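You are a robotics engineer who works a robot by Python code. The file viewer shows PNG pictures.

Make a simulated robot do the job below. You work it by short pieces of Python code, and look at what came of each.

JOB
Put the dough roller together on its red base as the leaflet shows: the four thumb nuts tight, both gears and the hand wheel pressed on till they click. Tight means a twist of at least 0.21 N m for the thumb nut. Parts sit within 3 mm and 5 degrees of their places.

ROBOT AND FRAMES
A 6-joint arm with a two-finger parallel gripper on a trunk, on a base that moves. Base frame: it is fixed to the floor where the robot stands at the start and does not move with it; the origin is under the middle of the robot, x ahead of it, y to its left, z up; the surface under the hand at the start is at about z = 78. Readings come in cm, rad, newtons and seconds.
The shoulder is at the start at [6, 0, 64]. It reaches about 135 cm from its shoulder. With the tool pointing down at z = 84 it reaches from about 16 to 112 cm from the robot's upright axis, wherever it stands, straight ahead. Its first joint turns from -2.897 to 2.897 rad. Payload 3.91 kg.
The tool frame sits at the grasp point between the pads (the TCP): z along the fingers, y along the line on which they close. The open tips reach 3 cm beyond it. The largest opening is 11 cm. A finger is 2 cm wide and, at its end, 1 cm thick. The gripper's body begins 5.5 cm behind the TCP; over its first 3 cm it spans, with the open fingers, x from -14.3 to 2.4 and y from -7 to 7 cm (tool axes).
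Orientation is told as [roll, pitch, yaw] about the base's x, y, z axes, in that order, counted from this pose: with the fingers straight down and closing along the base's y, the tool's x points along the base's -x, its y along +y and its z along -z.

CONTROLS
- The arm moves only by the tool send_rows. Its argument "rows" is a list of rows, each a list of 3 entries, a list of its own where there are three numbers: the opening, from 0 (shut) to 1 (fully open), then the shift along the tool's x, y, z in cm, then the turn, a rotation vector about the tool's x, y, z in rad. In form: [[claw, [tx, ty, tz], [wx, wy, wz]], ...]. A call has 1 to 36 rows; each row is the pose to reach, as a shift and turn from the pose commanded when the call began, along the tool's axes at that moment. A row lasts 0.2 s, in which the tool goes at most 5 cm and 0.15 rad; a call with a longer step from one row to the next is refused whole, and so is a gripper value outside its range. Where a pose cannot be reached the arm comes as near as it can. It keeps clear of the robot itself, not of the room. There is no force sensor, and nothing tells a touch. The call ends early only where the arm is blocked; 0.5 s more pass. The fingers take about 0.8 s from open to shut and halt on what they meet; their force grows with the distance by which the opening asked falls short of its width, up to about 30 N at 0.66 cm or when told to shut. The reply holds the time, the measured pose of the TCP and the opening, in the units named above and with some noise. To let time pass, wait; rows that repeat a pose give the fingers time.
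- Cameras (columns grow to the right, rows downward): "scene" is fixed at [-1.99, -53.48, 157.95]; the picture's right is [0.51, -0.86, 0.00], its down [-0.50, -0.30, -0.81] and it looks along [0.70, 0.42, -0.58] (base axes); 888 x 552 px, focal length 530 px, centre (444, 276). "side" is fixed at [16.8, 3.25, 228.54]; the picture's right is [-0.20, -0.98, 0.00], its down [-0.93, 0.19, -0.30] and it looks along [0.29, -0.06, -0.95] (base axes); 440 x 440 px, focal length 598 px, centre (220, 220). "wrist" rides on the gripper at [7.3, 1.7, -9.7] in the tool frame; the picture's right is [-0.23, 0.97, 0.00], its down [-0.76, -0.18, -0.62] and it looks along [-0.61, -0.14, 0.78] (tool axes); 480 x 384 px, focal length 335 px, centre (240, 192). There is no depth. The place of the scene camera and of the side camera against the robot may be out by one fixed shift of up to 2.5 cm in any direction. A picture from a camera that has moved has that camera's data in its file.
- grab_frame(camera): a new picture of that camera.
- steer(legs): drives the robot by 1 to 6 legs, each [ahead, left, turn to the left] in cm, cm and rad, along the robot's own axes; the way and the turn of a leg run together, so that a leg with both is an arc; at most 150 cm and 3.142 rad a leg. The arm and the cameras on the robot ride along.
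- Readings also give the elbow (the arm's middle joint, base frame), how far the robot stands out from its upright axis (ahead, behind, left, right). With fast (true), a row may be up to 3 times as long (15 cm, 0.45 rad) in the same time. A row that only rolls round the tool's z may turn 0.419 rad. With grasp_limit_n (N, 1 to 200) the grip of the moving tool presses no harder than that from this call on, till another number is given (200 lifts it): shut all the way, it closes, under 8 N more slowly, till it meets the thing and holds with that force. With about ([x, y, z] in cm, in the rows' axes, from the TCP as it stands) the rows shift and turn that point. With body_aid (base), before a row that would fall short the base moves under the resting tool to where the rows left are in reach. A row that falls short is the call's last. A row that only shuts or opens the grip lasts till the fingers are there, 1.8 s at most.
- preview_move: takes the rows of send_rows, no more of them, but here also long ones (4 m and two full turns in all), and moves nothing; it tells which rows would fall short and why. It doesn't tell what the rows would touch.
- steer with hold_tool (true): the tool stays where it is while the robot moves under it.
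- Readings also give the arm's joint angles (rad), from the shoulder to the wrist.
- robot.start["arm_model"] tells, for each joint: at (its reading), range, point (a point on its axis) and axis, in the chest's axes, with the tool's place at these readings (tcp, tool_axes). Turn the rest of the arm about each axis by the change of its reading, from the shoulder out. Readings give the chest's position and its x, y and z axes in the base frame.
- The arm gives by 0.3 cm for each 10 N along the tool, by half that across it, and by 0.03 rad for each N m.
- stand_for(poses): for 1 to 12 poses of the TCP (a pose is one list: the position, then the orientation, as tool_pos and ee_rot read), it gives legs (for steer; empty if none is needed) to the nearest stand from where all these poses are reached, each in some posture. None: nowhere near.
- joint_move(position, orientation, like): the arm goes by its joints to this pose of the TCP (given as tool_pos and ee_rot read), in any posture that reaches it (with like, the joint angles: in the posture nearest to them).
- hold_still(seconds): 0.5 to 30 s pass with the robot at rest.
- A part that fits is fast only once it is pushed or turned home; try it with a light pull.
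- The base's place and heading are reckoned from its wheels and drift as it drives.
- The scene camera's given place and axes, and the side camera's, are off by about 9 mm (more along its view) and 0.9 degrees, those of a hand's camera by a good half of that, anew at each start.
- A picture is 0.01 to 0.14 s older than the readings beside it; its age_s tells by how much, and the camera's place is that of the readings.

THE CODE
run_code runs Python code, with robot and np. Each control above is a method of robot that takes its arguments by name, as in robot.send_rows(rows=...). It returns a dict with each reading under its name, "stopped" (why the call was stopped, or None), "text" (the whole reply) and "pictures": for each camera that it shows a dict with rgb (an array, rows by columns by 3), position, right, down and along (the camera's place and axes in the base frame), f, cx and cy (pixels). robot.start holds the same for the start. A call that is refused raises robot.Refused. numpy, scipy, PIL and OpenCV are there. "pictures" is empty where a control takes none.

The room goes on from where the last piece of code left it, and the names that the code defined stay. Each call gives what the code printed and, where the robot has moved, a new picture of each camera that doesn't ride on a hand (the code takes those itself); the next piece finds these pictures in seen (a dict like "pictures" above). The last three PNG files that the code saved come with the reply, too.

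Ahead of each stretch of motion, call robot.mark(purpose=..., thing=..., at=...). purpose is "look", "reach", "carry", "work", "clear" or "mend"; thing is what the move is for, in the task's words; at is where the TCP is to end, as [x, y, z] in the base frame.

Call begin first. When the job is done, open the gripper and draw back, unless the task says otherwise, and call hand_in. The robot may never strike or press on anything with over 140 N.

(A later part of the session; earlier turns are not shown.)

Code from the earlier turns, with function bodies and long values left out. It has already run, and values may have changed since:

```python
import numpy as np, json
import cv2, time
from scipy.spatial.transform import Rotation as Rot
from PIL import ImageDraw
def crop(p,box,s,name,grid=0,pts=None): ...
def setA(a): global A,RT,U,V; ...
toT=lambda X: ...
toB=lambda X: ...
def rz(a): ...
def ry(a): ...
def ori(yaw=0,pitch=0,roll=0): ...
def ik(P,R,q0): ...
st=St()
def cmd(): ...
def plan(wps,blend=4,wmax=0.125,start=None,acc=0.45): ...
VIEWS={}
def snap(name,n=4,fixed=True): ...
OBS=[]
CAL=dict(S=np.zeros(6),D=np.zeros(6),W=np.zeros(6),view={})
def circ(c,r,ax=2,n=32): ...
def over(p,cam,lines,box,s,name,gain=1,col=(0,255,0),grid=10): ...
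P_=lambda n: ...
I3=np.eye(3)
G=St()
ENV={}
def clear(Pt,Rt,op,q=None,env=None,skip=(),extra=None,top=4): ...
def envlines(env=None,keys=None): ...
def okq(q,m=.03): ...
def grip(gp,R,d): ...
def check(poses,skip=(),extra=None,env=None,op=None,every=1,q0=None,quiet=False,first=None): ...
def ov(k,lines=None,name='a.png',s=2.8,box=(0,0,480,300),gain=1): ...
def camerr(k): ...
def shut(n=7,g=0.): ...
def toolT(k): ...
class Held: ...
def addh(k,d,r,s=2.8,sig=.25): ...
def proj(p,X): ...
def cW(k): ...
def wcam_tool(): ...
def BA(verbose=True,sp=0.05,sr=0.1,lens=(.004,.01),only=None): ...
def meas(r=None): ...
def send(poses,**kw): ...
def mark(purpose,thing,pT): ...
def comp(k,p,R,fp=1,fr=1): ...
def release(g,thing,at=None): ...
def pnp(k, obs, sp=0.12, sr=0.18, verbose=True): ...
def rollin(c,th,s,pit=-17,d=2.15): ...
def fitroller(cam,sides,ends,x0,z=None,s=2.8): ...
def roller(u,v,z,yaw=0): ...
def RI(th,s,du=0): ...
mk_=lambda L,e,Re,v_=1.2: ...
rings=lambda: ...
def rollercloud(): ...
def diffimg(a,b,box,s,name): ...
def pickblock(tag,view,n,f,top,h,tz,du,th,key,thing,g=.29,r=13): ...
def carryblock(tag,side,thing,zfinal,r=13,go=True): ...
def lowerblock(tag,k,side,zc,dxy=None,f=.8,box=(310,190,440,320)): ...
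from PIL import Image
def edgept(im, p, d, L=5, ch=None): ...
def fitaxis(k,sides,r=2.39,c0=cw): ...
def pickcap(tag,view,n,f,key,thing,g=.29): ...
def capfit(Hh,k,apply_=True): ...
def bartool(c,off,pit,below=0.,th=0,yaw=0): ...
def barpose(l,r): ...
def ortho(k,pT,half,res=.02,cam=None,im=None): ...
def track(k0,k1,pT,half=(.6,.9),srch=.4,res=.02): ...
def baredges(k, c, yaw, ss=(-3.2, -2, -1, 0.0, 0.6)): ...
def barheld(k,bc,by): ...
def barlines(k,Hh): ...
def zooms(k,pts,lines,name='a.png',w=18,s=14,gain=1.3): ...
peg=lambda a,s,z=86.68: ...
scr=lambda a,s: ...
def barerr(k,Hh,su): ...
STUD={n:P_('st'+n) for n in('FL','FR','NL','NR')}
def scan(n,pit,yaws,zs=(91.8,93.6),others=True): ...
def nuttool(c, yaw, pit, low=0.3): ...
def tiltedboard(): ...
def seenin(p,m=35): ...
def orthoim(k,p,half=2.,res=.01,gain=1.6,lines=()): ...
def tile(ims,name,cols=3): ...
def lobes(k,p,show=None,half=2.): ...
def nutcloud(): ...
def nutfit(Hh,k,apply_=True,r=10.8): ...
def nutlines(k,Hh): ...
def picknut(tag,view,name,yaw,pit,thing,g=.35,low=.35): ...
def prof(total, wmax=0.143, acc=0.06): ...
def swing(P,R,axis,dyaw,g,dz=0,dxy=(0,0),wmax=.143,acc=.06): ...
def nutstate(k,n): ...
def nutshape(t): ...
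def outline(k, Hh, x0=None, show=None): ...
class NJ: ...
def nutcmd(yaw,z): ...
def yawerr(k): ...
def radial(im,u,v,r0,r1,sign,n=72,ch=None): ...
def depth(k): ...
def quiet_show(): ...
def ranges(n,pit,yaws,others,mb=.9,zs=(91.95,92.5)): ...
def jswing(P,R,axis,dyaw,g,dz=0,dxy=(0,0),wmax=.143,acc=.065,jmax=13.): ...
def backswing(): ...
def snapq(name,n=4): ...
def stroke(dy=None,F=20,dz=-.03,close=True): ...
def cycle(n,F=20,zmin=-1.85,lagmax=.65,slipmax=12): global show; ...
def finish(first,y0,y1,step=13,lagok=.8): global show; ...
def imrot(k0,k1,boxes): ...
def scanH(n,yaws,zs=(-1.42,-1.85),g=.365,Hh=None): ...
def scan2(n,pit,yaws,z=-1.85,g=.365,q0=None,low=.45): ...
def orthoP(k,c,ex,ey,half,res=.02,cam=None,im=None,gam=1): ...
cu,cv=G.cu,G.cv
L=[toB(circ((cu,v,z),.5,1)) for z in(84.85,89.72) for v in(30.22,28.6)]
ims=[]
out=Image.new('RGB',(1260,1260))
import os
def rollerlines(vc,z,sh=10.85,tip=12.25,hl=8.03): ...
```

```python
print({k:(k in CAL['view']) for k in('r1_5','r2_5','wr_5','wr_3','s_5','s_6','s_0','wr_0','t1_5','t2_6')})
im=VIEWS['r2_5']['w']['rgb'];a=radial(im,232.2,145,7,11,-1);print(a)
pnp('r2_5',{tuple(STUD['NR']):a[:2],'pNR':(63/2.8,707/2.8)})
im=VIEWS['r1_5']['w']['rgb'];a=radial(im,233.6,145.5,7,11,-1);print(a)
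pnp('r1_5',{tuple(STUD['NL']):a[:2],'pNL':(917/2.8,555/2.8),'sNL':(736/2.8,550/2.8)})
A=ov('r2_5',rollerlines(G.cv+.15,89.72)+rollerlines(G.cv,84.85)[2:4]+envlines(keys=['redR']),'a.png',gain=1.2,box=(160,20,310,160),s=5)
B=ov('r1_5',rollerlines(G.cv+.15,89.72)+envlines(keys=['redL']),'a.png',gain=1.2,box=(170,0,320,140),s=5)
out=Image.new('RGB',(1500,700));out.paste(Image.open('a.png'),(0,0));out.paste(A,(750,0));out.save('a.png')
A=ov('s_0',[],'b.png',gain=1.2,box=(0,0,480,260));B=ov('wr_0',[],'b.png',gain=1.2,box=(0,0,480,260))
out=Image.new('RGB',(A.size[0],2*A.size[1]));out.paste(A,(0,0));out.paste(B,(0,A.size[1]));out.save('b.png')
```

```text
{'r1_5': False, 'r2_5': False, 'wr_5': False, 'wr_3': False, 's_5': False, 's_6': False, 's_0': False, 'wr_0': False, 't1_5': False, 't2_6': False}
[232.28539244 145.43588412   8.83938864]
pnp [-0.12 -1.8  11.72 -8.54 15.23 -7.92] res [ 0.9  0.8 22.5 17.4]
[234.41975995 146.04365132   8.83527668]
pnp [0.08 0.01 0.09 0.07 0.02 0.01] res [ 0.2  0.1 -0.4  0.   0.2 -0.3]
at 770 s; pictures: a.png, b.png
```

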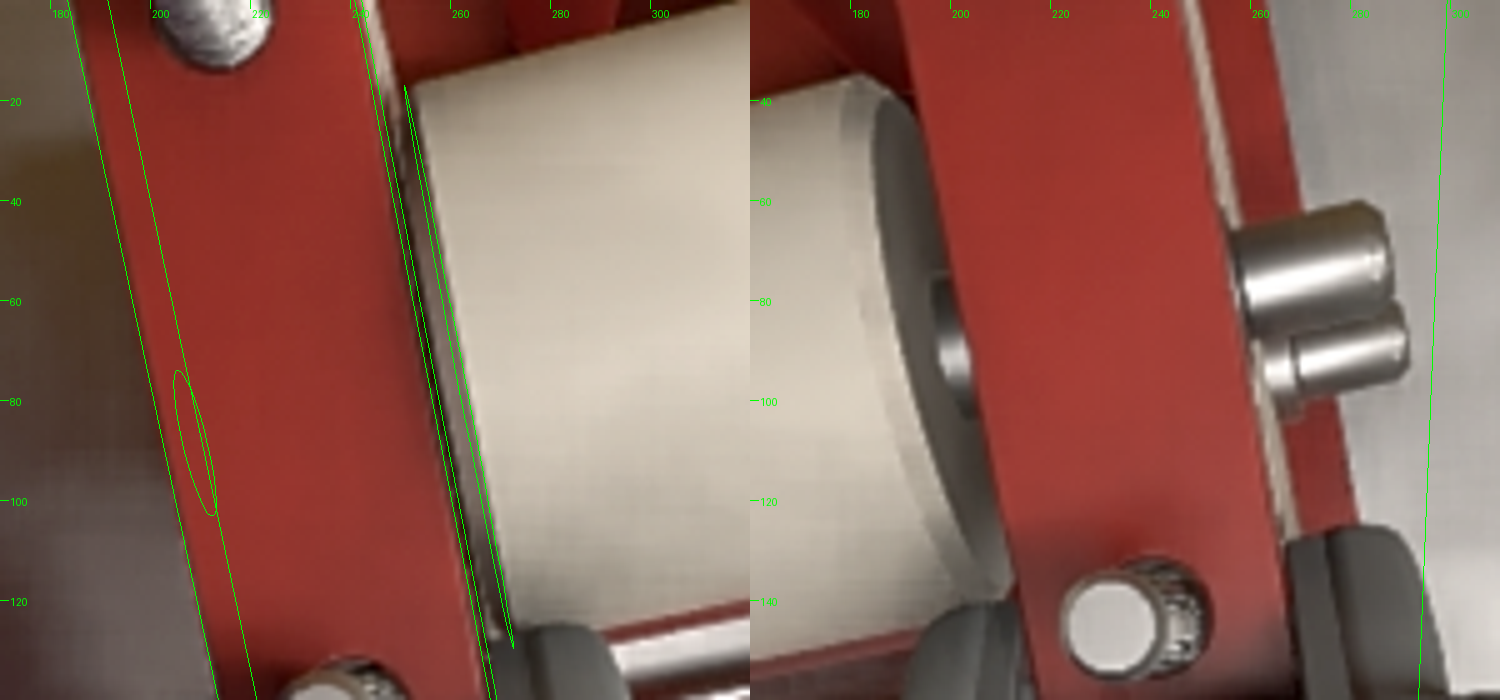

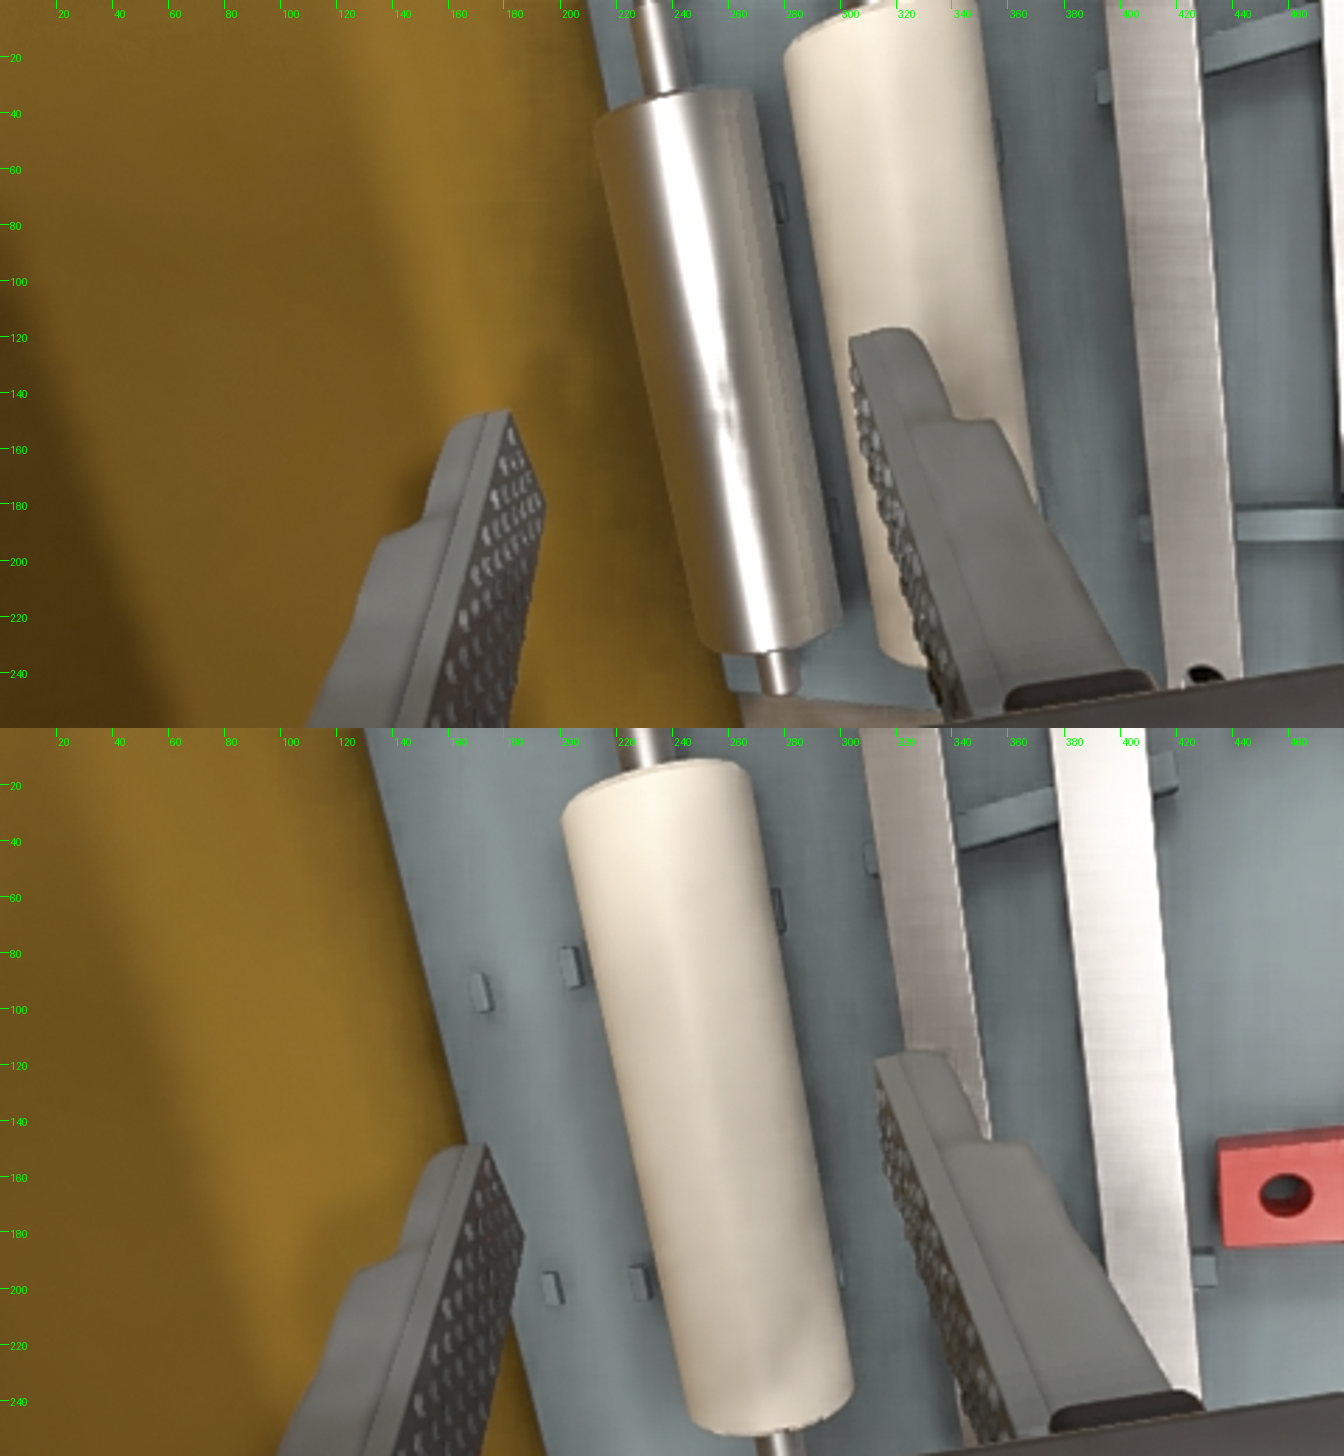

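```python
pnp('r2_5',{tuple(STUD['NR']):(232.29,145.44),'pNL':(63/2.8,707/2.8)})
cu=G.cu
def strip(k,u,z,v0,v1,res=.01):
    vs=np.arange(v0,v1,res);us=u+np.linspace(-.15,.15,7);X=np.stack(np.broadcast_arrays(us[:,None],vs[None,:],z),-1);uv=proj(cW(k),X.reshape(-1,3)@RT.T).reshape(7,-1,2)
    o=cv2.remap(VIEWS[k]['w']['rgb'].astype(np.float32),(uv[...,0]-.5).astype(np.float32),(uv[...,1]-.5).astype(np.float32),cv2.INTER_CUBIC).mean(0)
    g=np.linalg.norm(np.gradient(o,axis=0),axis=1);pk=[i for i in range(1,len(g)-1) if g[i]>=g[i-1] and g[i]>g[i+1] and g[i]>1.2]
    return [(round(vs[i]-G.cv,2),round(float(g[i]),1)) for i in pk]
print('R top roller',strip('r2_5',cu,89.72+2.3,31.5,33.6));print('R cap',strip('r2_5',cu+1.5,91.55,29.5,32.9))
print('R upper shaft',strip('r2_5',cu,89.72,28.2,30.5));print('R lower shaft',strip('r2_5',cu-.3,84.85,28.,30.5))
print('L top roller',strip('r1_5',cu,89.72+2.3,48.2,50));print('L cap',strip('r1_5',cu+1.5,91.55,48.6,52))
A=ov('r2_5',rollerlines(G.cv+.15,89.72)+rollerlines(G.cv,84.85)[2:4]+envlines(keys=['redR']),'a.png',gain=1.2,box=(160,20,310,160),s=8)
```

```text
pnp [ 0.02 -0.09  0.07  0.09  0.08  0.05] res [-0.1  0.   0.1 -0.2]
R top roller [(np.float64(-8.6), 11.7), (np.float64(-8.38), 7.4), (np.float64(-8.18), 1.5), (np.float64(-8.05), 34.4), (np.float64(-7.99), 3.5), (np.float64(-7.8), 6.5)]
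R cap [(np.float64(-10.91), 3.0), (np.float64(-10.83), 28.2), (np.float64(-10.73), 22.2), (np.float64(-8.51), 13.2), (np.float64(-8.44), 5.1), (np.float64(-8.36), 2.6), (np.float64(-8.21), 1.4), (np.float64(-8.13), 8.2), (np.float64(-8.08), 6.8)]
R upper shaft [(np.float64(-12.13), 2.6), (np.float64(-12.06), 21.9), (np.float64(-12.0), 22.4), (np.float64(-11.87), 6.4), (np.float64(-11.81), 2.6), (np.float64(-11.69), 2.4), (np.float64(-11.66), 1.6), (np.float64(-11.6), 1.2), (np.float64(-11.56), 1.7), (np.float64(-11.47), 1.4), (np.float64(-11.29), 1.4), (np.float64(-10.81), 3.2), (np.float64(-10.74), 39.8), (np.float64(-10.67), 26.0), (np.float64(-10.62), 19.0)]
R lower shaft [(np.float64(-12.37), 18.4), (np.float64(-12.27), 6.7), (np.float64(-12.25), 6.4), (np.float64(-12.18), 4.9), (np.float64(-11.69), 1.4), (np.float64(-11.15), 1.7), (np.float64(-11.08), 18.8), (np.float64(-11.0), 21.7), (np.float64(-10.88), 2.3), (np.float64(-10.8), 2.3), (np.float64(-10.67), 4.5), (np.float64(-10.58), 8.9), (np.float64(-10.5), 20.0), (np.float64(-10.38), 3.4)]
L top roller [(np.float64(8.05), 4.8), (np.float64(8.11), 37.6), (np.float64(8.18), 3.3), (np.float64(8.24), 3.0), (np.float64(8.3), 26.2), (np.float64(8.37), 10.7), (np.float64(8.44), 8.4), (np.float64(8.59), 1.7)]
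L cap [(np.float64(8.04), 3.9), (np.float64(8.1), 33.4), (np.float64(8.18), 1.7), (np.float64(8.26), 15.2), (np.float64(8.32), 17.1), (np.float64(8.37), 10.6), (np.float64(8.43), 8.6), (np.float64(10.54), 8.2)]
at 770 s; pictures: a.png
```

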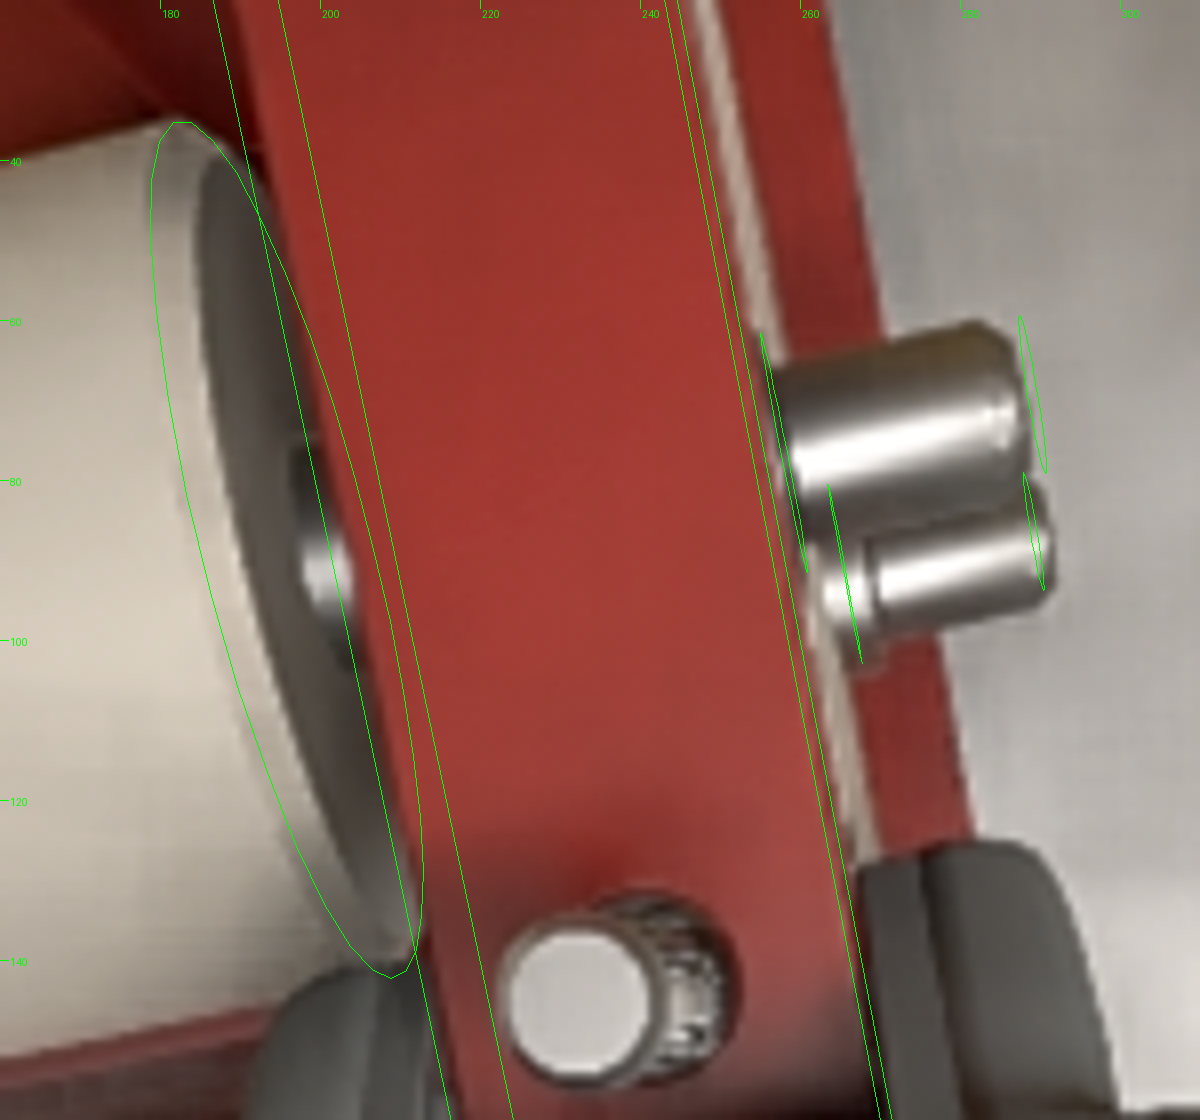

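```python
def polar(k,c,ex,ey,rs,n=720,cam=None,im=None):
    cam=cam or cW(k);im=VIEWS[k]['w']['rgb'] if im is None else im
    t=np.arange(n)*2*np.pi/n;X=np.array(c)+np.array(rs)[:,None,None]*(np.cos(t)[None,:,None]*np.array(ex)+np.sin(t)[None,:,None]*np.array(ey))
    uv=proj(cam,X.reshape(-1,3)@RT.T).reshape(len(rs),n,2);ok=(uv[...,0]>2)&(uv[...,0]<478)&(uv[...,1]>2)&(uv[...,1]<382)
    return cv2.remap(im.astype(np.float32),(uv[...,0]-.5).astype(np.float32),(uv[...,1]-.5).astype(np.float32),cv2.INTER_CUBIC),ok,t
o,ok,t=polar('nD_0',P_('blue'),[1,0,0],[0,1,0],np.linspace(2.35,2.55,5));s=(o[...,2]-o[...,0]).mean(0)+o[...,1].mean(0)*.5;m=ok.all(0);s=s-s[m].mean()
for N in range(22,30): z=(s[m]*np.exp(-1j*N*t[m])).mean();print(N,round(abs(z),1),round(np.degrees(-np.angle(z))/N,1),end=' | ')
print()
GR=2.68;GT=1.3
def gearcloud(stub=False):
    t=np.linspace(0,2*np.pi,48,endpoint=False);X=[np.stack([r*np.cos(t),r*np.sin(t),0*t+z],1) for r,z in((GR,0),(GR,GT),(1.6,0),(.6,0))]
    return np.concatenate(X)
def geartool(c,yaw,al,low=.3,xc=None):
    R=ori(yaw,-al);a=np.radians(al);xc=-.46*np.cos(2*a)-.1 if xc is None else xc
    tipc=np.array(c)+[0,0,low+np.sin(a)]+rz(yaw)@[-(xc+np.cos(a)),0,0];return grip(tipc,R,3),R
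cb=np.array([*P_('blue')[:2],78.68]);ENV['blue']=[('c',cb+[0,0,.65],np.array([GR,.65]),I3)]
qp=np.radians([2,0,0,118,-23,50,-114])
for al in(20,22,25):
  for y in(145,155,165,175):
    p,R=geartool(cb,y,al);q,e=ik(toB(p),RT@R,qp);print(al,y,okq(q),np.degrees(q).round(),clear(p,R,6.4,q,skip=('table',),top=5))
Hb=Held(geartool(cb,160,22),cb,I3,gearcloud());print(Hb.c.round(2),Hb.R.round(2))
for z in(89.72,84.85):
  for rho in(0,15,25,35):
    Rt=ry(-rho)@ori(90,90-22);p=np.array([G.cu,G.cv-10.65,z])-Rt@Hb.c
    for q0 in([-20,10,0,100,-60,80,-60],[-20,10,0,100,100,-80,100]):
        q,e=ik(toB(p),RT@Rt,np.radians(q0));print(z,rho,round(e,2),okq(q),np.degrees(q).round(),clear(p,Rt,5.4,q,top=5))
```

```text
22 4.9 2.2 | 23 5.0 0.5 | 24 16.1 4.7 | 25 6.8 -5.3 | 26 4.2 6.3 | 27 1.1 -4.8 | 28 1.7 -5.2 | 29 1.3 -5.6 | 
20 145 True [   7.    5.    0.  112.  -17.   48. -129.] [(0.3, 'mat', 'tip'), (0.35, 'board2', 'tip'), (0.52, 'blue', 'tip'), (1.12, 'rails', 'tip'), (1.53, 'black', 'tip')]
20 155 True [   8.    5.    0.  113.  -14.   46. -142.] [(0.3, 'mat', 'tip'), (0.52, 'blue', 'tip'), (0.84, 'board2', 'tip'), (1.19, 'rails', 'tip'), (2.02, 'wheel', 'tip')]
20 165 True [   9.    4.    0.  114.   -9.   43. -156.] [(0.3, 'mat', 'tip'), (0.52, 'blue', 'tip'), (1.13, 'rails', 'tip'), (1.43, 'board2', 'tip'), (1.59, 'wheel', 'tip')]
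20 175 False [  11.    4.    0.  114.   -4.   42. -170.] [(0.3, 'mat', 'tip'), (0.52, 'blue', 'tip'), (1.35, 'wheel', 'tip'), (1.4, 'rails', 'tip'), (2.06, 'board2', 'fing')]
22 145 True [   7.    5.    0.  113.  -20.   47. -127.] [(0.3, 'mat', 'tip'), (0.31, 'board2', 'tip'), (0.52, 'blue', 'tip'), (1.12, 'rails', 'tip'), (1.53, 'black', 'tip')]
22 155 True [   8.    4.    0.  114.  -16.   44. -140.] [(0.3, 'mat', 'tip'), (0.52, 'blue', 'tip'), (0.81, 'board2', 'tip'), (1.19, 'rails', 'tip'), (2.02, 'wheel', 'tip')]
22 165 True [   9.    4.    0.  115.  -11.   41. -155.] [(0.3, 'mat', 'tip'), (0.52, 'blue', 'tip'), (1.12, 'rails', 'tip'), (1.38, 'board2', 'tip'), (1.59, 'wheel', 'tip')]
22 175 True [  11.    3.    0.  115.   -4.   40. -170.] [(0.3, 'mat', 'tip'), (0.52, 'blue', 'tip'), (1.35, 'wheel', 'tip'), (1.38, 'rails', 'tip'), (1.8, 'board1', 'copper')]
25 145 True [   6.    4.    0.  114.  -24.   45. -124.] [(0.26, 'board2', 'tip'), (0.3, 'mat', 'tip'), (0.52, 'blue', 'tip'), (1.12, 'rails', 'tip'), (1.54, 'black', 'tip')]
25 155 True [   7.    3.    0.  115.  -19.   41. -137.] [(0.3, 'mat', 'tip'), (0.52, 'blue', 'tip'), (0.75, 'board2', 'tip'), (1.19, 'rails', 'tip'), (1.49, 'board1', 'copper')]
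25 165 True [   9.    3.    0.  116.  -13.   38. -152.] [(0.3, 'mat', 'tip'), (0.52, 'blue', 'tip'), (1.12, 'rails', 'tip'), (1.2, 'board1', 'copper'), (1.31, 'board2', 'tip')]
25 175 True [  10.    2.    0.  116.   -5.   36. -169.] [(0.3, 'mat', 'tip'), (0.52, 'blue', 'tip'), (0.99, 'board1', 'copper'), (1.36, 'rails', 'tip'), (1.36, 'wheel', 'tip')]
[-0.71 -0.    3.44] [[ 0.87 -0.32  0.37]
 [-0.34 -0.94  0.  ]
 [ 0.35 -0.13 -0.93]]
89.72 0 0.0 True [  -8.   14.    0.  104.   79.   62. -112.] [(0.36, 'redR', 'tip'), (0.5, 'whiteR', 'tip'), (1.05, 'studs', 'tip'), (1.43, 'tieF', 'tip'), (1.43, 'tieN', 'tip')]
89.72 0 0.0 False [ -8.  14.   0. 104. 259. -62.  68.] [(0.36, 'redR', 'tip'), (0.5, 'whiteR', 'tip'), (1.05, 'studs', 'tip'), (1.43, 'tieF', 'tip'), (1.43, 'tieN', 'tip')]
89.72 15 0.0 True [  -8.   13.    0.  107.   83.   57. -129.] [(0.36, 'redR', 'tip'), (0.36, 'whiteR', 'tip'), (0.57, 'tieF', 'tip'), (0.84, 'nutFR', 'tip'), (1.05, 'studs', 'tip')]
89.72 15 0.0 False [ -8.  13.   0. 107. 263. -57.  51.] [(0.36, 'redR', 'tip'), (0.36, 'whiteR', 'tip'), (0.57, 'tieF', 'tip'), (0.84, 'nutFR', 'tip'), (1.05, 'studs', 'tip')]
89.72 25 0.0 True [  -9.   12.    0.  109.   87.   53. -141.] [(0.28, 'nutFR', 'tip'), (0.35, 'tieF', 'tip'), (0.36, 'redR', 'tip'), (0.36, 'whiteR', 'tip'), (1.05, 'studs', 'tip')]
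89.72 25 0.0 False [ -9.  12.   0. 109. 267. -53.  39.] [(0.28, 'nutFR', 'tip'), (0.35, 'tieF', 'tip'), (0.36, 'redR', 'tip'), (0.36, 'whiteR', 'tip'), (1.05, 'studs', 'tip')]
89.72 35 0.0 True [  -9.   11.    0.  111.   92.   51. -154.] [(-0.01, 'nutFR', 'tip'), (0.35, 'tieF', 'tip'), (0.36, 'whiteR', 'tip'), (0.37, 'redR', 'tip'), (1.05, 'studs', 'tip')]
89.72 35 0.0 False [ -9.  11.   0. 111. 272. -51.  26.] [(-0.01, 'nutFR', 'tip'), (0.35, 'tieF', 'tip'), (0.36, 'whiteR', 'tip'), (0.37, 'redR', 'tip'), (1.05, 'studs', 'tip')]
84.85 0 0.0 True [  -8.   16.    0.  107.   81.   61. -117.] [(0.36, 'whiteR', 'tip'), (0.54, 'brassR', 'tip'), (1.05, 'studs', 'tip'), (1.54, 'ped', 'tip'), (1.68, 'mat', 'cam')]
84.85 0 0.0 False [ -8.  16.   0. 107. 261. -61.  63.] [(0.36, 'whiteR', 'tip'), (0.54, 'brassR', 'tip'), (1.05, 'studs', 'tip'), (1.54, 'ped', 'tip'), (1.68, 'mat', 'cam')]
84.85 15 0.0 True [  -8.   15.    0.  110.   86.   56. -134.] [(0.34, 'brassR', 'tip'), (0.36, 'whiteR', 'tip'), (1.05, 'studs', 'tip'), (1.11, 'ped', 'tip'), (1.43, 'mat', 'cam')]
84.85 15 0.0 False [ -8.  15.   0. 110. 266. -56.  46.] [(0.34, 'brassR', 'tip'), (0.36, 'whiteR', 'tip'), (1.05, 'studs', 'tip'), (1.11, 'ped', 'tip'), (1.43, 'mat', 'cam')]
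84.85 25 0.0 True [  -9.   14.    0.  112.   91.   53. -147.] [(0.34, 'brassR', 'tip'), (0.36, 'whiteR', 'tip'), (0.89, 'ped', 'tip'), (1.05, 'studs', 'tip'), (1.1, 'mat', 'cam')]
84.85 25 0.0 False [ -9.  14.   0. 112. 271. -53.  33.] [(0.34, 'brassR', 'tip'), (0.36, 'whiteR', 'tip'), (0.89, 'ped', 'tip'), (1.05, 'studs', 'tip'), (1.1, 'mat', 'cam')]
84.85 35 0.0 True [  -9.   13.    0.  113.   96.   51. -160.] [(0.34, 'brassR', 'tip'), (0.36, 'whiteR', 'tip'), (0.66, 'ped', 'tip'), (0.92, 'mat', 'cam'), (1.05, 'studs', 'tip')]
84.85 35 0.0 False [ -9.  13.   0. 113. 276. -51.  20.] [(0.34, 'brassR', 'tip'), (0.36, 'whiteR', 'tip'), (0.66, 'ped', 'tip'), (0.92, 'mat', 'cam'), (1.05, 'studs', 'tip')]
at 770 s; pictures: none, as the robot has not moved
```

```python
for rho in(0,8,12,15):
    Rt=ry(-rho)@ori(90,90-22);p=np.array([G.cu,G.cv-12.6,89.72])-Rt@Hb.c;q,e=ik(toB(p),RT@Rt,np.radians([-20,10,0,100,60,80,-60]));print(rho,[x for x in clear(p,Rt,5.4,q,top=20) if x[2] not in('tip','fing') and x[0]<6])
p0,R0_=cmd();pg,Rg=geartool(cb,162.2,22)
wps=[dict(p=p0+[-.3,0,4.2],R=R0_,g=.35),dict(p=[65,42,100.6],R=ori(167,-15),g=.38),dict(p=[69,-2,93],R=Rg,g=.58),dict(p=pg+[0,0,8]),dict(p=pg+[0,0,5.3],v=2.2)]
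ps=plan(wps,blend=6,start=(p0,R0_,.35));check(ps,first=(p0,R0_,.35))
```

```text
0 [(2.02, 'shelf', 'copper'), (3.63, 'leaflet', 'copper')]
8 [(2.16, 'shelf', 'copper'), (3.96, 'leaflet', 'copper')]
12 [(2.92, 'shelf', 'copper'), (4.57, 'leaflet', 'copper')]
15 [(3.68, 'shelf', 'copper'), (5.2, 'leaflet', 'copper'), (5.92, 'trails', 'cam')]
21 rows; q end [   9.    2.    0.  111.  -11.   47. -152.] max step [4. 5. 0. 7. 1. 2. 4.] 
   [(0.42, 'nutNL', 'tip', 0), (1.33, 'tieN', 'tip', 0), (1.4, 'studs', 'tip', 1), (1.85, 'redL', 'tip', 0), (1.92, 'whiteB', 'tip', 0), (2.63, 'nutFL', 'tip', 0), (2.82, 'shelf', 'cam', 16), (3.24, 'nutNR', 'tip', 7)]
at 770 s; pictures: none, as the robot has not moved
```

```python
wps[2]['p']=[68,-2,92.3]
ps=plan(wps,blend=6,start=(p0,R0_,.35));check(ps,first=(p0,R0_,.35))
release(.35,'fourth thumb nut',p0+[0,0,3]); mark('reach','blue gear',pg); send(ps)
k='g1_0';snap(k,6);camerr(k)
ov(k,[toB(circ(P_('blue'),r)) for r in(.55,GR)]+[toB(circ(P_(n),.53)) for n in('o1l','o1r','o2l','o2r')]+envlines(keys=['black','wheel']),'a.png',gain=1.3)
crop(VIEWS[k]['s'],(300,190,430,310),8,'b.png')
```

```text
21 rows; q end [   9.    2.    0.  111.  -11.   47. -152.] max step [4. 5. 0. 7. 1. 3. 4.] 
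   [(0.42, 'nutNL', 'tip', 0), (1.34, 'tieN', 'tip', 0), (1.4, 'studs', 'tip', 1), (1.86, 'redL', 'tip', 0), (1.92, 'whiteB', 'tip', 0), (2.64, 'nutFL', 'tip', 0), (3.34, 'nutNR', 'tip', 7), (3.63, 'shelf', 'cam', 16)]
t 770.6 stop None | meas T [72.82 50.2  95.55] err [-0.01 -0.23  0.01] roterr [-0.25  0.25  0.25] open 3.83 q [-0.641, 0.527, 0.0, 1.068, -0.187, 1.447, -2.07]
t 776.1 stop None | meas T [ 76.79 -15.2   87.55] err [ 0.03 -0.3   0.11] roterr [0.07 0.22 0.18] open 6.33 q [0.159, 0.026, 0.0, 1.93, -0.185, 0.834, -2.667]
g1_0 cam-cmd [ 0.1  -0.06  0.07] [-0.06  0.25  0.51]
at 776 s; pictures: scene, side, a.png, b.png
```

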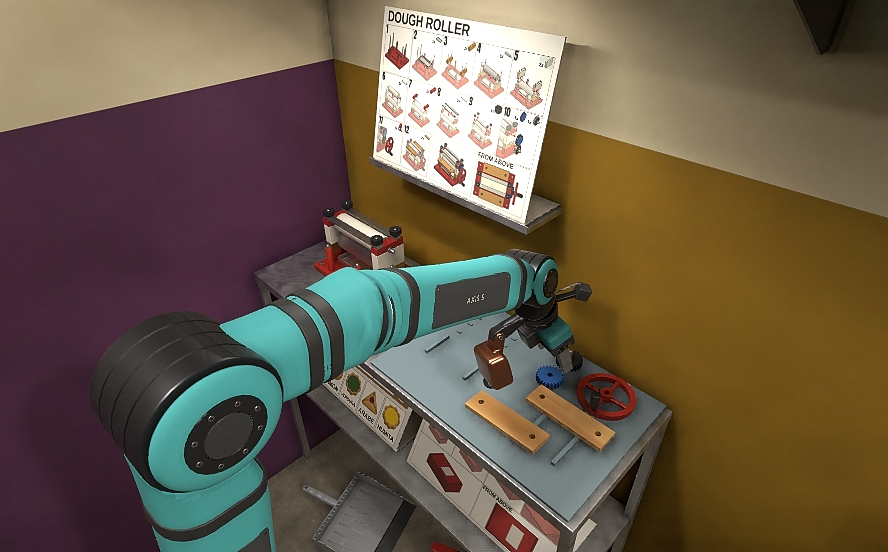

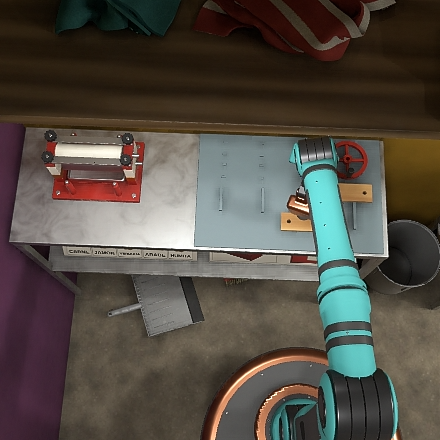

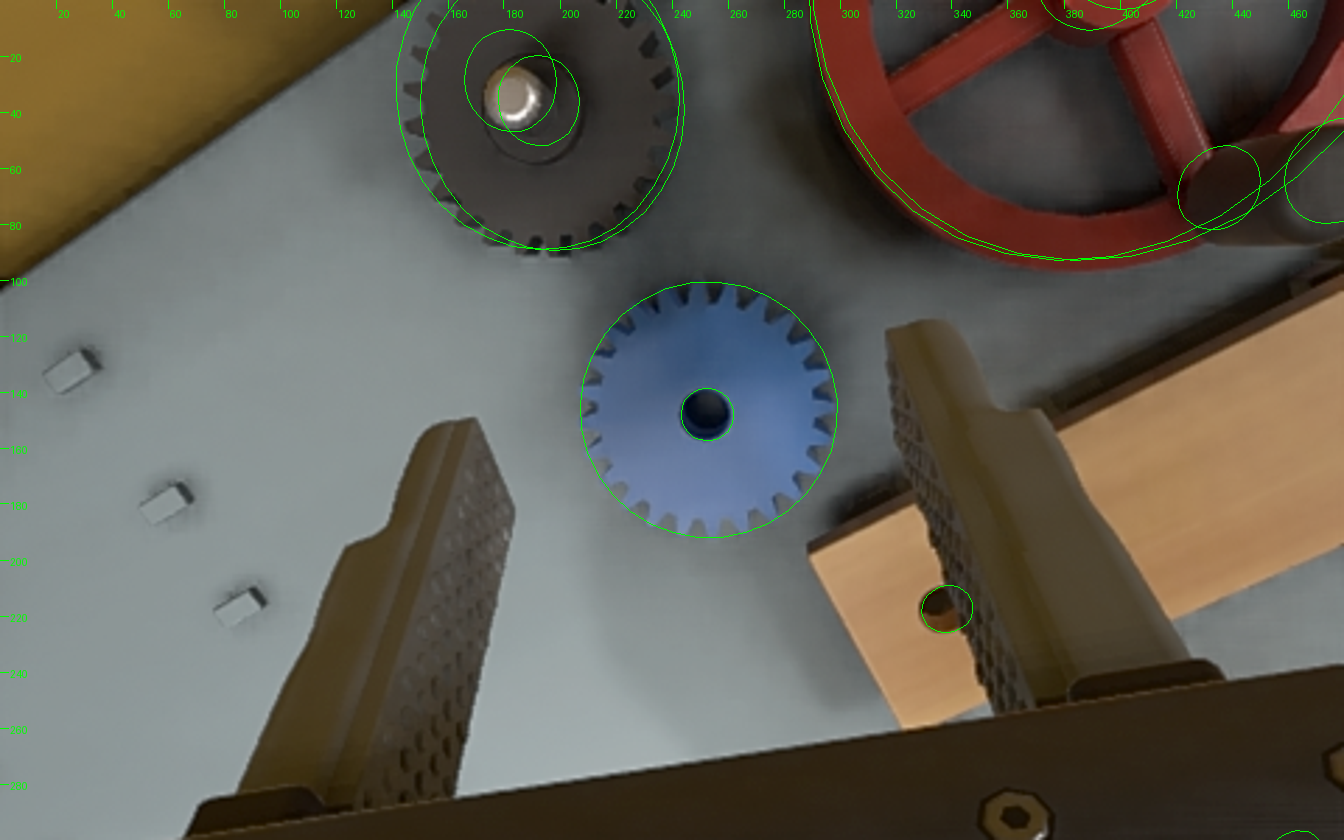

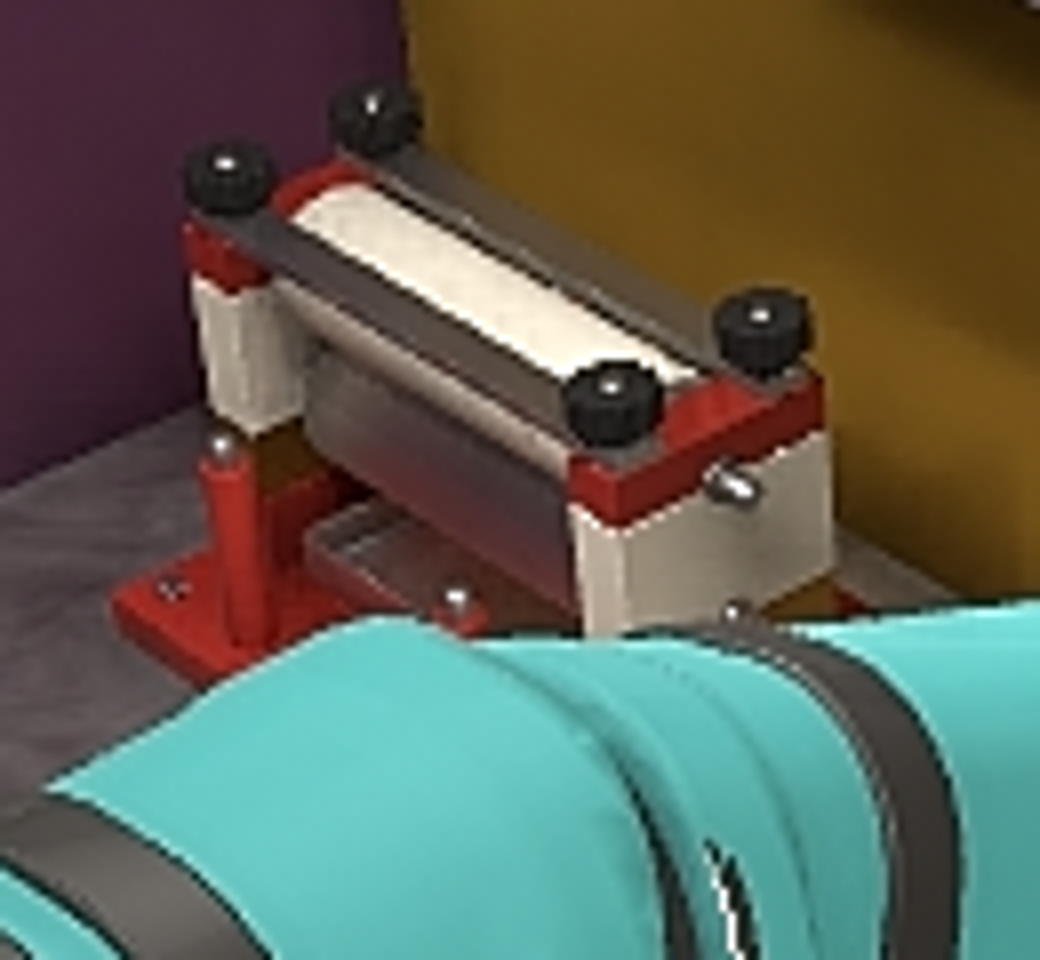

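```python
k='g1_0'
addh(k,{'blue':(707,414)},9,s=2.8)
for kk,n,(a,b),s_ in(('g1_0','b2c1',(807,548),2.8),('g1_0','b2c2',(903,731),2.8),('nD_0','b2c1',(620,155),2.4),('nD_0','b2c2',(789,285),2.4)):
    OBS[:]=[o for o in OBS if not(o[0]==kk and o[1]==n)];OBS.append((kk,n,a/s_,b/s_,.5))
BA(sp=.12,sr=.13,verbose=False);camerr(k);print({n:P_(n).round(2) for n in('blue','b2c1','b2c2')})
def toothphase(k,c,ex,ey,rs=np.linspace(2.33,2.55,6),mask=None,f=lambda o:o.mean(-1),cam=None,im=None):
    o,ok,t=polar(k,c,ex,ey,rs,cam=cam,im=im);ref,_,_=polar(k,c,ex,ey,[2.0,2.05,2.1],cam=cam,im=im)
    s=-np.linalg.norm(o-cv2.blur(ref.mean(0)[None],(31,1)),axis=2).mean(0);m=ok.all(0)
    if mask is not None: m&=mask(np.degrees(t))
    s=s-cv2.blur(np.r_[s,s,s][None],(30,1))[0][720:1440];s=s/np.sqrt(cv2.blur(np.r_[s,s,s][None]**2,(60,1))[0][720:1440]+1)
    z=(s[m]*np.exp(-24j*t[m])).mean();return round(np.degrees(-np.angle(z))/24,1),round(abs(z),2)
print(toothphase(k,P_('blue'),[1,0,0],[0,1,0]))
cb=np.array([*P_('blue')[:2],78.68]);pg,Rg=geartool(cb,162.2,22,low=.3);pc,Rc=comp(k,pg,Rg,1,.6);pc=pc+[.05,.05,-.03]
ps=plan([dict(p=pc+[0,0,2.6],R=Rc,g=.58),dict(p=pc,v=1.3)],blend=1.3);check(ps)
```

```text
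blue [-0.66  0.35  8.94  0.05]; 
g1_0 cam-cmd [ 0.08 -0.11  0.13] [-0.08  0.27  0.57]
{'blue': array([ 77.34, -15.1 ,  80.  ]), 'b2c1': array([ 73.76, -15.61,  79.97]), 'b2c2': array([ 68.92, -15.59,  80.13])}
(np.float64(4.7), np.float64(0.66))
4 rows; q end [   9.    4.    0.  115.  -12.   42. -150.] max step [0. 1. 0. 2. 1. 2. 1.] 
   [(0.13, 'mat', 'tip', 3), (0.38, 'blue', 'tip', 2), (0.81, 'table', 'tip', 3), (1.11, 'board2', 'tip', 3), (1.28, 'rails', 'tip', 3), (1.86, 'wheel', 'tip', 3), (3.89, 'black', 'tip', 1)]
at 776 s; pictures: none, as the robot has not moved
```

```python
mark('reach','blue gear',pg);send(ps)
k='g1_1';snap(k,4,fixed=False);dd=toolT(k)[0]-pg;print('off',dd.round(2),(meas()[0]-pg).round(2))
ov(k,[toB(circ(P_('blue'),r)) for r in(.55,GR)],'b.png',gain=1.3)
if np.abs(dd).max()<.35 and not st.r['stopped']:
    shut(7.5);snap('g1_2');camerr('g1_2');ov('g1_2',[toB(circ(P_('blue'),r)) for r in(.55,GR)],'a.png',gain=1.3)
```

```text
t 777.4 stop None | meas T [ 76.62 -14.83  82.24] err [-0.1  -0.08  0.27] roterr [-0.01  0.45  0.05] open 6.33 q [0.152, 0.058, 0.0, 1.998, -0.211, 0.742, -2.621]
off [-0.13  0.29 -0.03] [-0.13  0.08  0.1 ]
t 779.0 stop None | meas T [ 76.6 -14.8  82.2] err [-0.12 -0.05  0.23] roterr [-0.11  0.3   0.03] open 4.72 q [0.15, 0.058, 0.0, 2.002, -0.213, 0.737, -2.618]
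g1_2 cam-cmd [-0.1  -0.01 -0.  ] [-0.15  0.29  0.32]
at 779 s; pictures: scene, side, b.png, a.png
```

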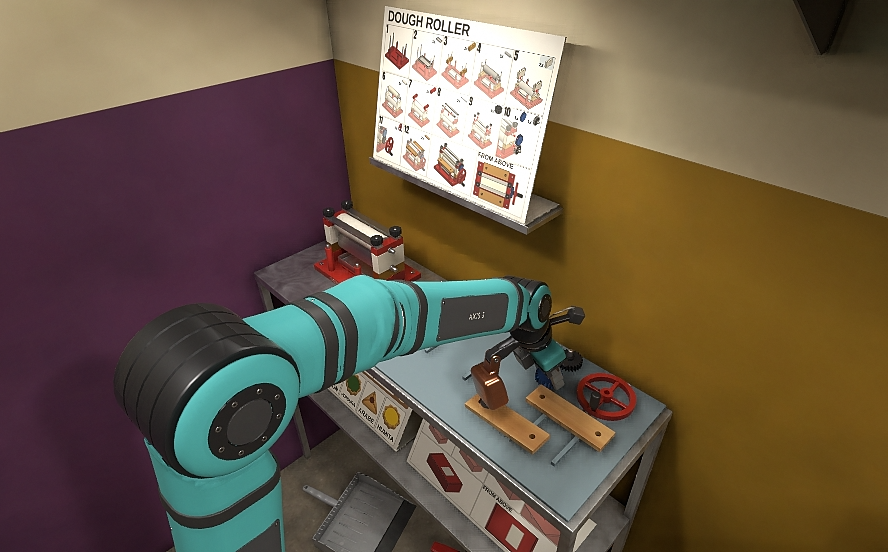

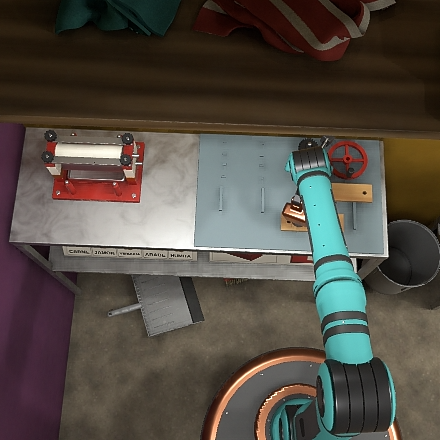

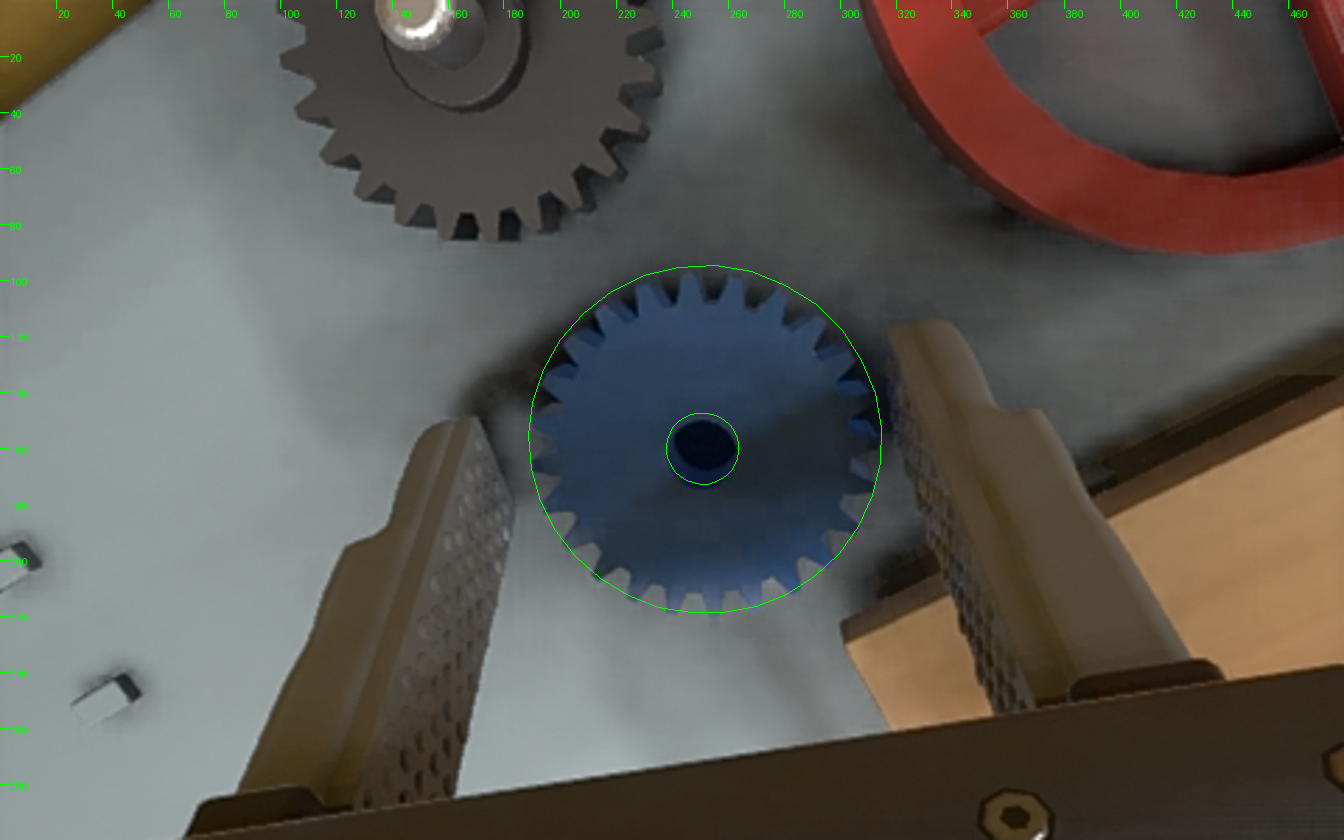

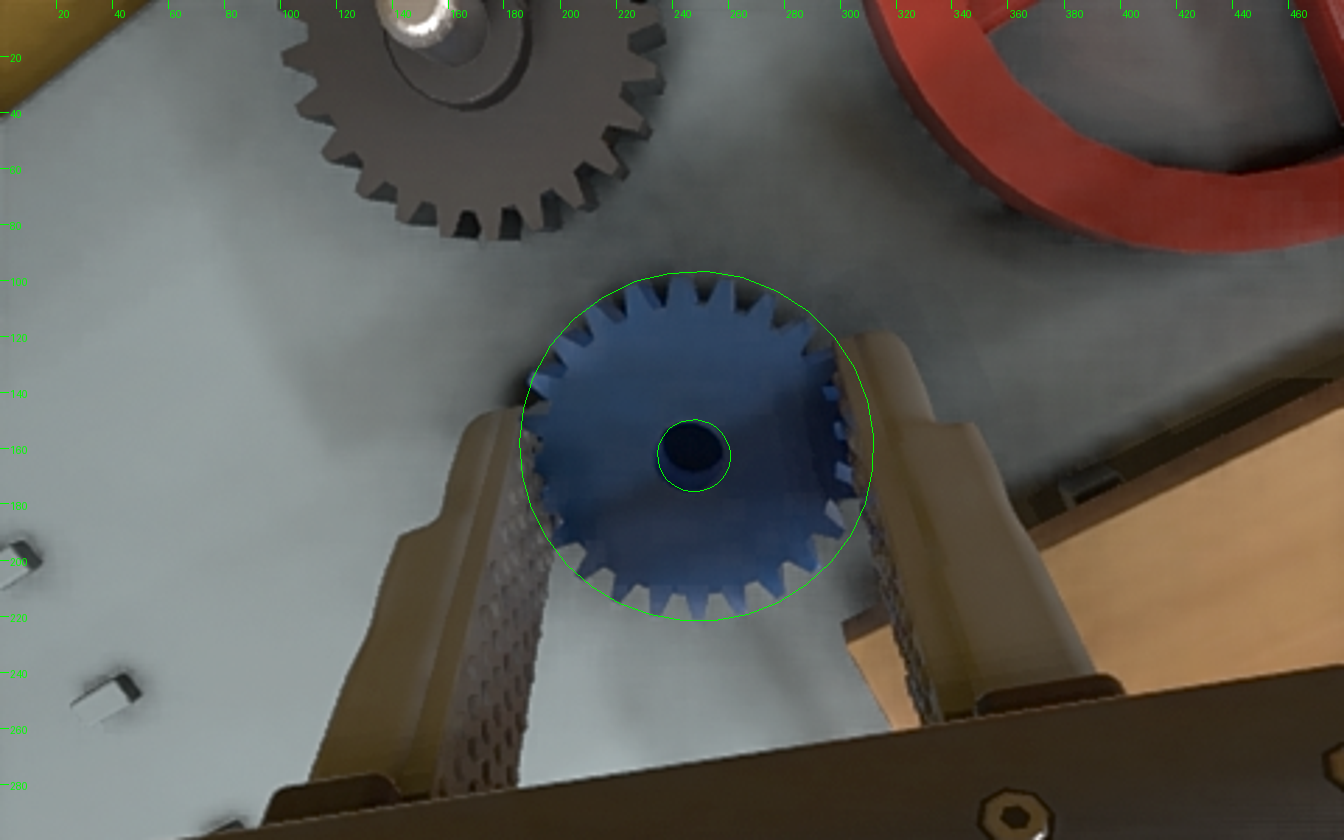

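```python
from scipy.optimize import minimize
def gearshape(rr=2.26,rt=2.67,wr=4.9,wt=1.7,hole_=.555):
    P=[];N=[];a=np.radians
    for j in range(24):
        c=j*15;pol=lambda r,t:np.array([r*np.cos(a(t+c)),r*np.sin(a(t+c))])
        V=[pol(rr,-wr),pol(rt,-wt),pol(rt,wt),pol(rr,wr),pol(rr,15-wr)]
        for (p,q),n in zip(zip(V[:-1],V[1:]),(3,1,3,2)):
            d=(q-p)/np.linalg.norm(q-p)
            for f in (np.arange(n)+.5)/n: P.append(p+(q-p)*f);N.append([d[1],-d[0]])
    if hole_:
        for t in np.arange(0,360,7.5): P.append([hole_*np.cos(a(t)),hole_*np.sin(a(t))]);N.append([-np.cos(a(t)),-np.sin(a(t))])
    return np.array(P),np.array(N)
def edgefit(cam,rgb,c,R,shape,z,x0,free=(0,1,2,3),dr=.035,steps=(.04,.04,.15,1.2,1.5,1.5),gam=.6,cap=25,show=None,mask=None):
    im=cv2.GaussianBlur(rgb.astype(np.float32),(0,0),.5);im=255*(im/255).clip(1e-3)**gam;P,N=shape
    def pose(x): return c+R@x[:3],R@Rot.from_rotvec(np.radians([x[4],x[5],0])).as_matrix()@rz(x[3])
    def pts(x,d=0):
        cc,RR=pose(x);return proj(cam,cc+np.c_[P+d*N,np.full(len(P),z)]@RR.T)
    samp=lambda p:cv2.remap(im,(p[None,:,0]-.5).astype(np.float32),(p[None,:,1]-.5).astype(np.float32),cv2.INTER_LINEAR,borderMode=cv2.BORDER_REPLICATE)[0]
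    x=np.zeros(6);x[:len(x0)]=x0;free=list(free);p=pts(x);m=(p[:,0]>4)&(p[:,0]<476)&(p[:,1]>4)&(p[:,1]<380)
    if mask is not None: m&=mask(p)
    def sc(y):
        x[free]=y;return -np.minimum(np.linalg.norm(samp(pts(x,-dr))-samp(pts(x,dr)),axis=1),cap)[m].mean()
    y=x[free].copy()
    for it in range(3):
        s=minimize(sc,y,method='Nelder-Mead',options=dict(initial_simplex=np.r_[[y],y+np.diag(np.array(steps)[free])*(-1)**it],xatol=.002,fatol=.002));y=s.x
    x[free]=y
    if show:
        p=pts(x)[m];lo=np.maximum(p.min(0).astype(int)-12,0);hi=p.max(0).astype(int)+12;S=max(2,int(900/(hi-lo).max()));mm=Image.fromarray(im.clip(0,255).astype(np.uint8)).crop((*lo,*hi)).resize(tuple((hi-lo)*S),Image.BICUBIC);d=ImageDraw.Draw(mm)
        for q in (p-lo)*S: d.ellipse([q[0]-1,q[1]-1,q[0]+1,q[1]+1],fill=(0,255,0))
        mm.save(show)
    return x.copy(),round(-s.fun,1),pose(x)
GS=gearshape()
# the gear on the mat, seen from the registered view, checks the shape
camT=lambda k:{**cW(k),'position':toT(cW(k)['position']),**{n:toT(cW(k)[n]) for n in('right','down','along')}}
print(edgefit(camT('g1_0'),VIEWS['g1_0']['w']['rgb'],cb,I3,GS,GT,[0,0,0,4.7])[:2])
P,Rt=toolT('g1_2');H=Held((P,Rt),cb,rz(4.7),gearcloud());print(H.c.round(2))
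x,s,(c,R)=edgefit(wcam_tool(),VIEWS['g1_2']['w']['rgb'],H.c,H.R,GS,GT,[0,0,0,0],show='a.png');print(x.round(2),s,c.round(2),R[:,2].round(3))
x,s,(c2,R2)=edgefit(wcam_tool(),VIEWS['g1_2']['w']['rgb'],c,R,GS,GT,[0,0,0,0],free=range(6));print(x.round(2),s,c2.round(2),R2[:,2].round(3))
```

```text
(array([-0.00499423, -0.00397402,  0.09986356,  4.623409  ,  0.        ,  0.        ]), np.float64(22.6))
[-0.49  0.09  3.35]
[-0.    0.12 -0.19 -1.55  0.    0.  ] 21.4 [-0.61 -0.02  3.51] [ 0.373  0.002 -0.928]
[ 0.02  0.02 -0.   -0.16  0.98 -0.79] 21.5 [-0.6  -0.05  3.52] [ 0.367  0.023 -0.93 ]
at 779 s; pictures: a.png
```

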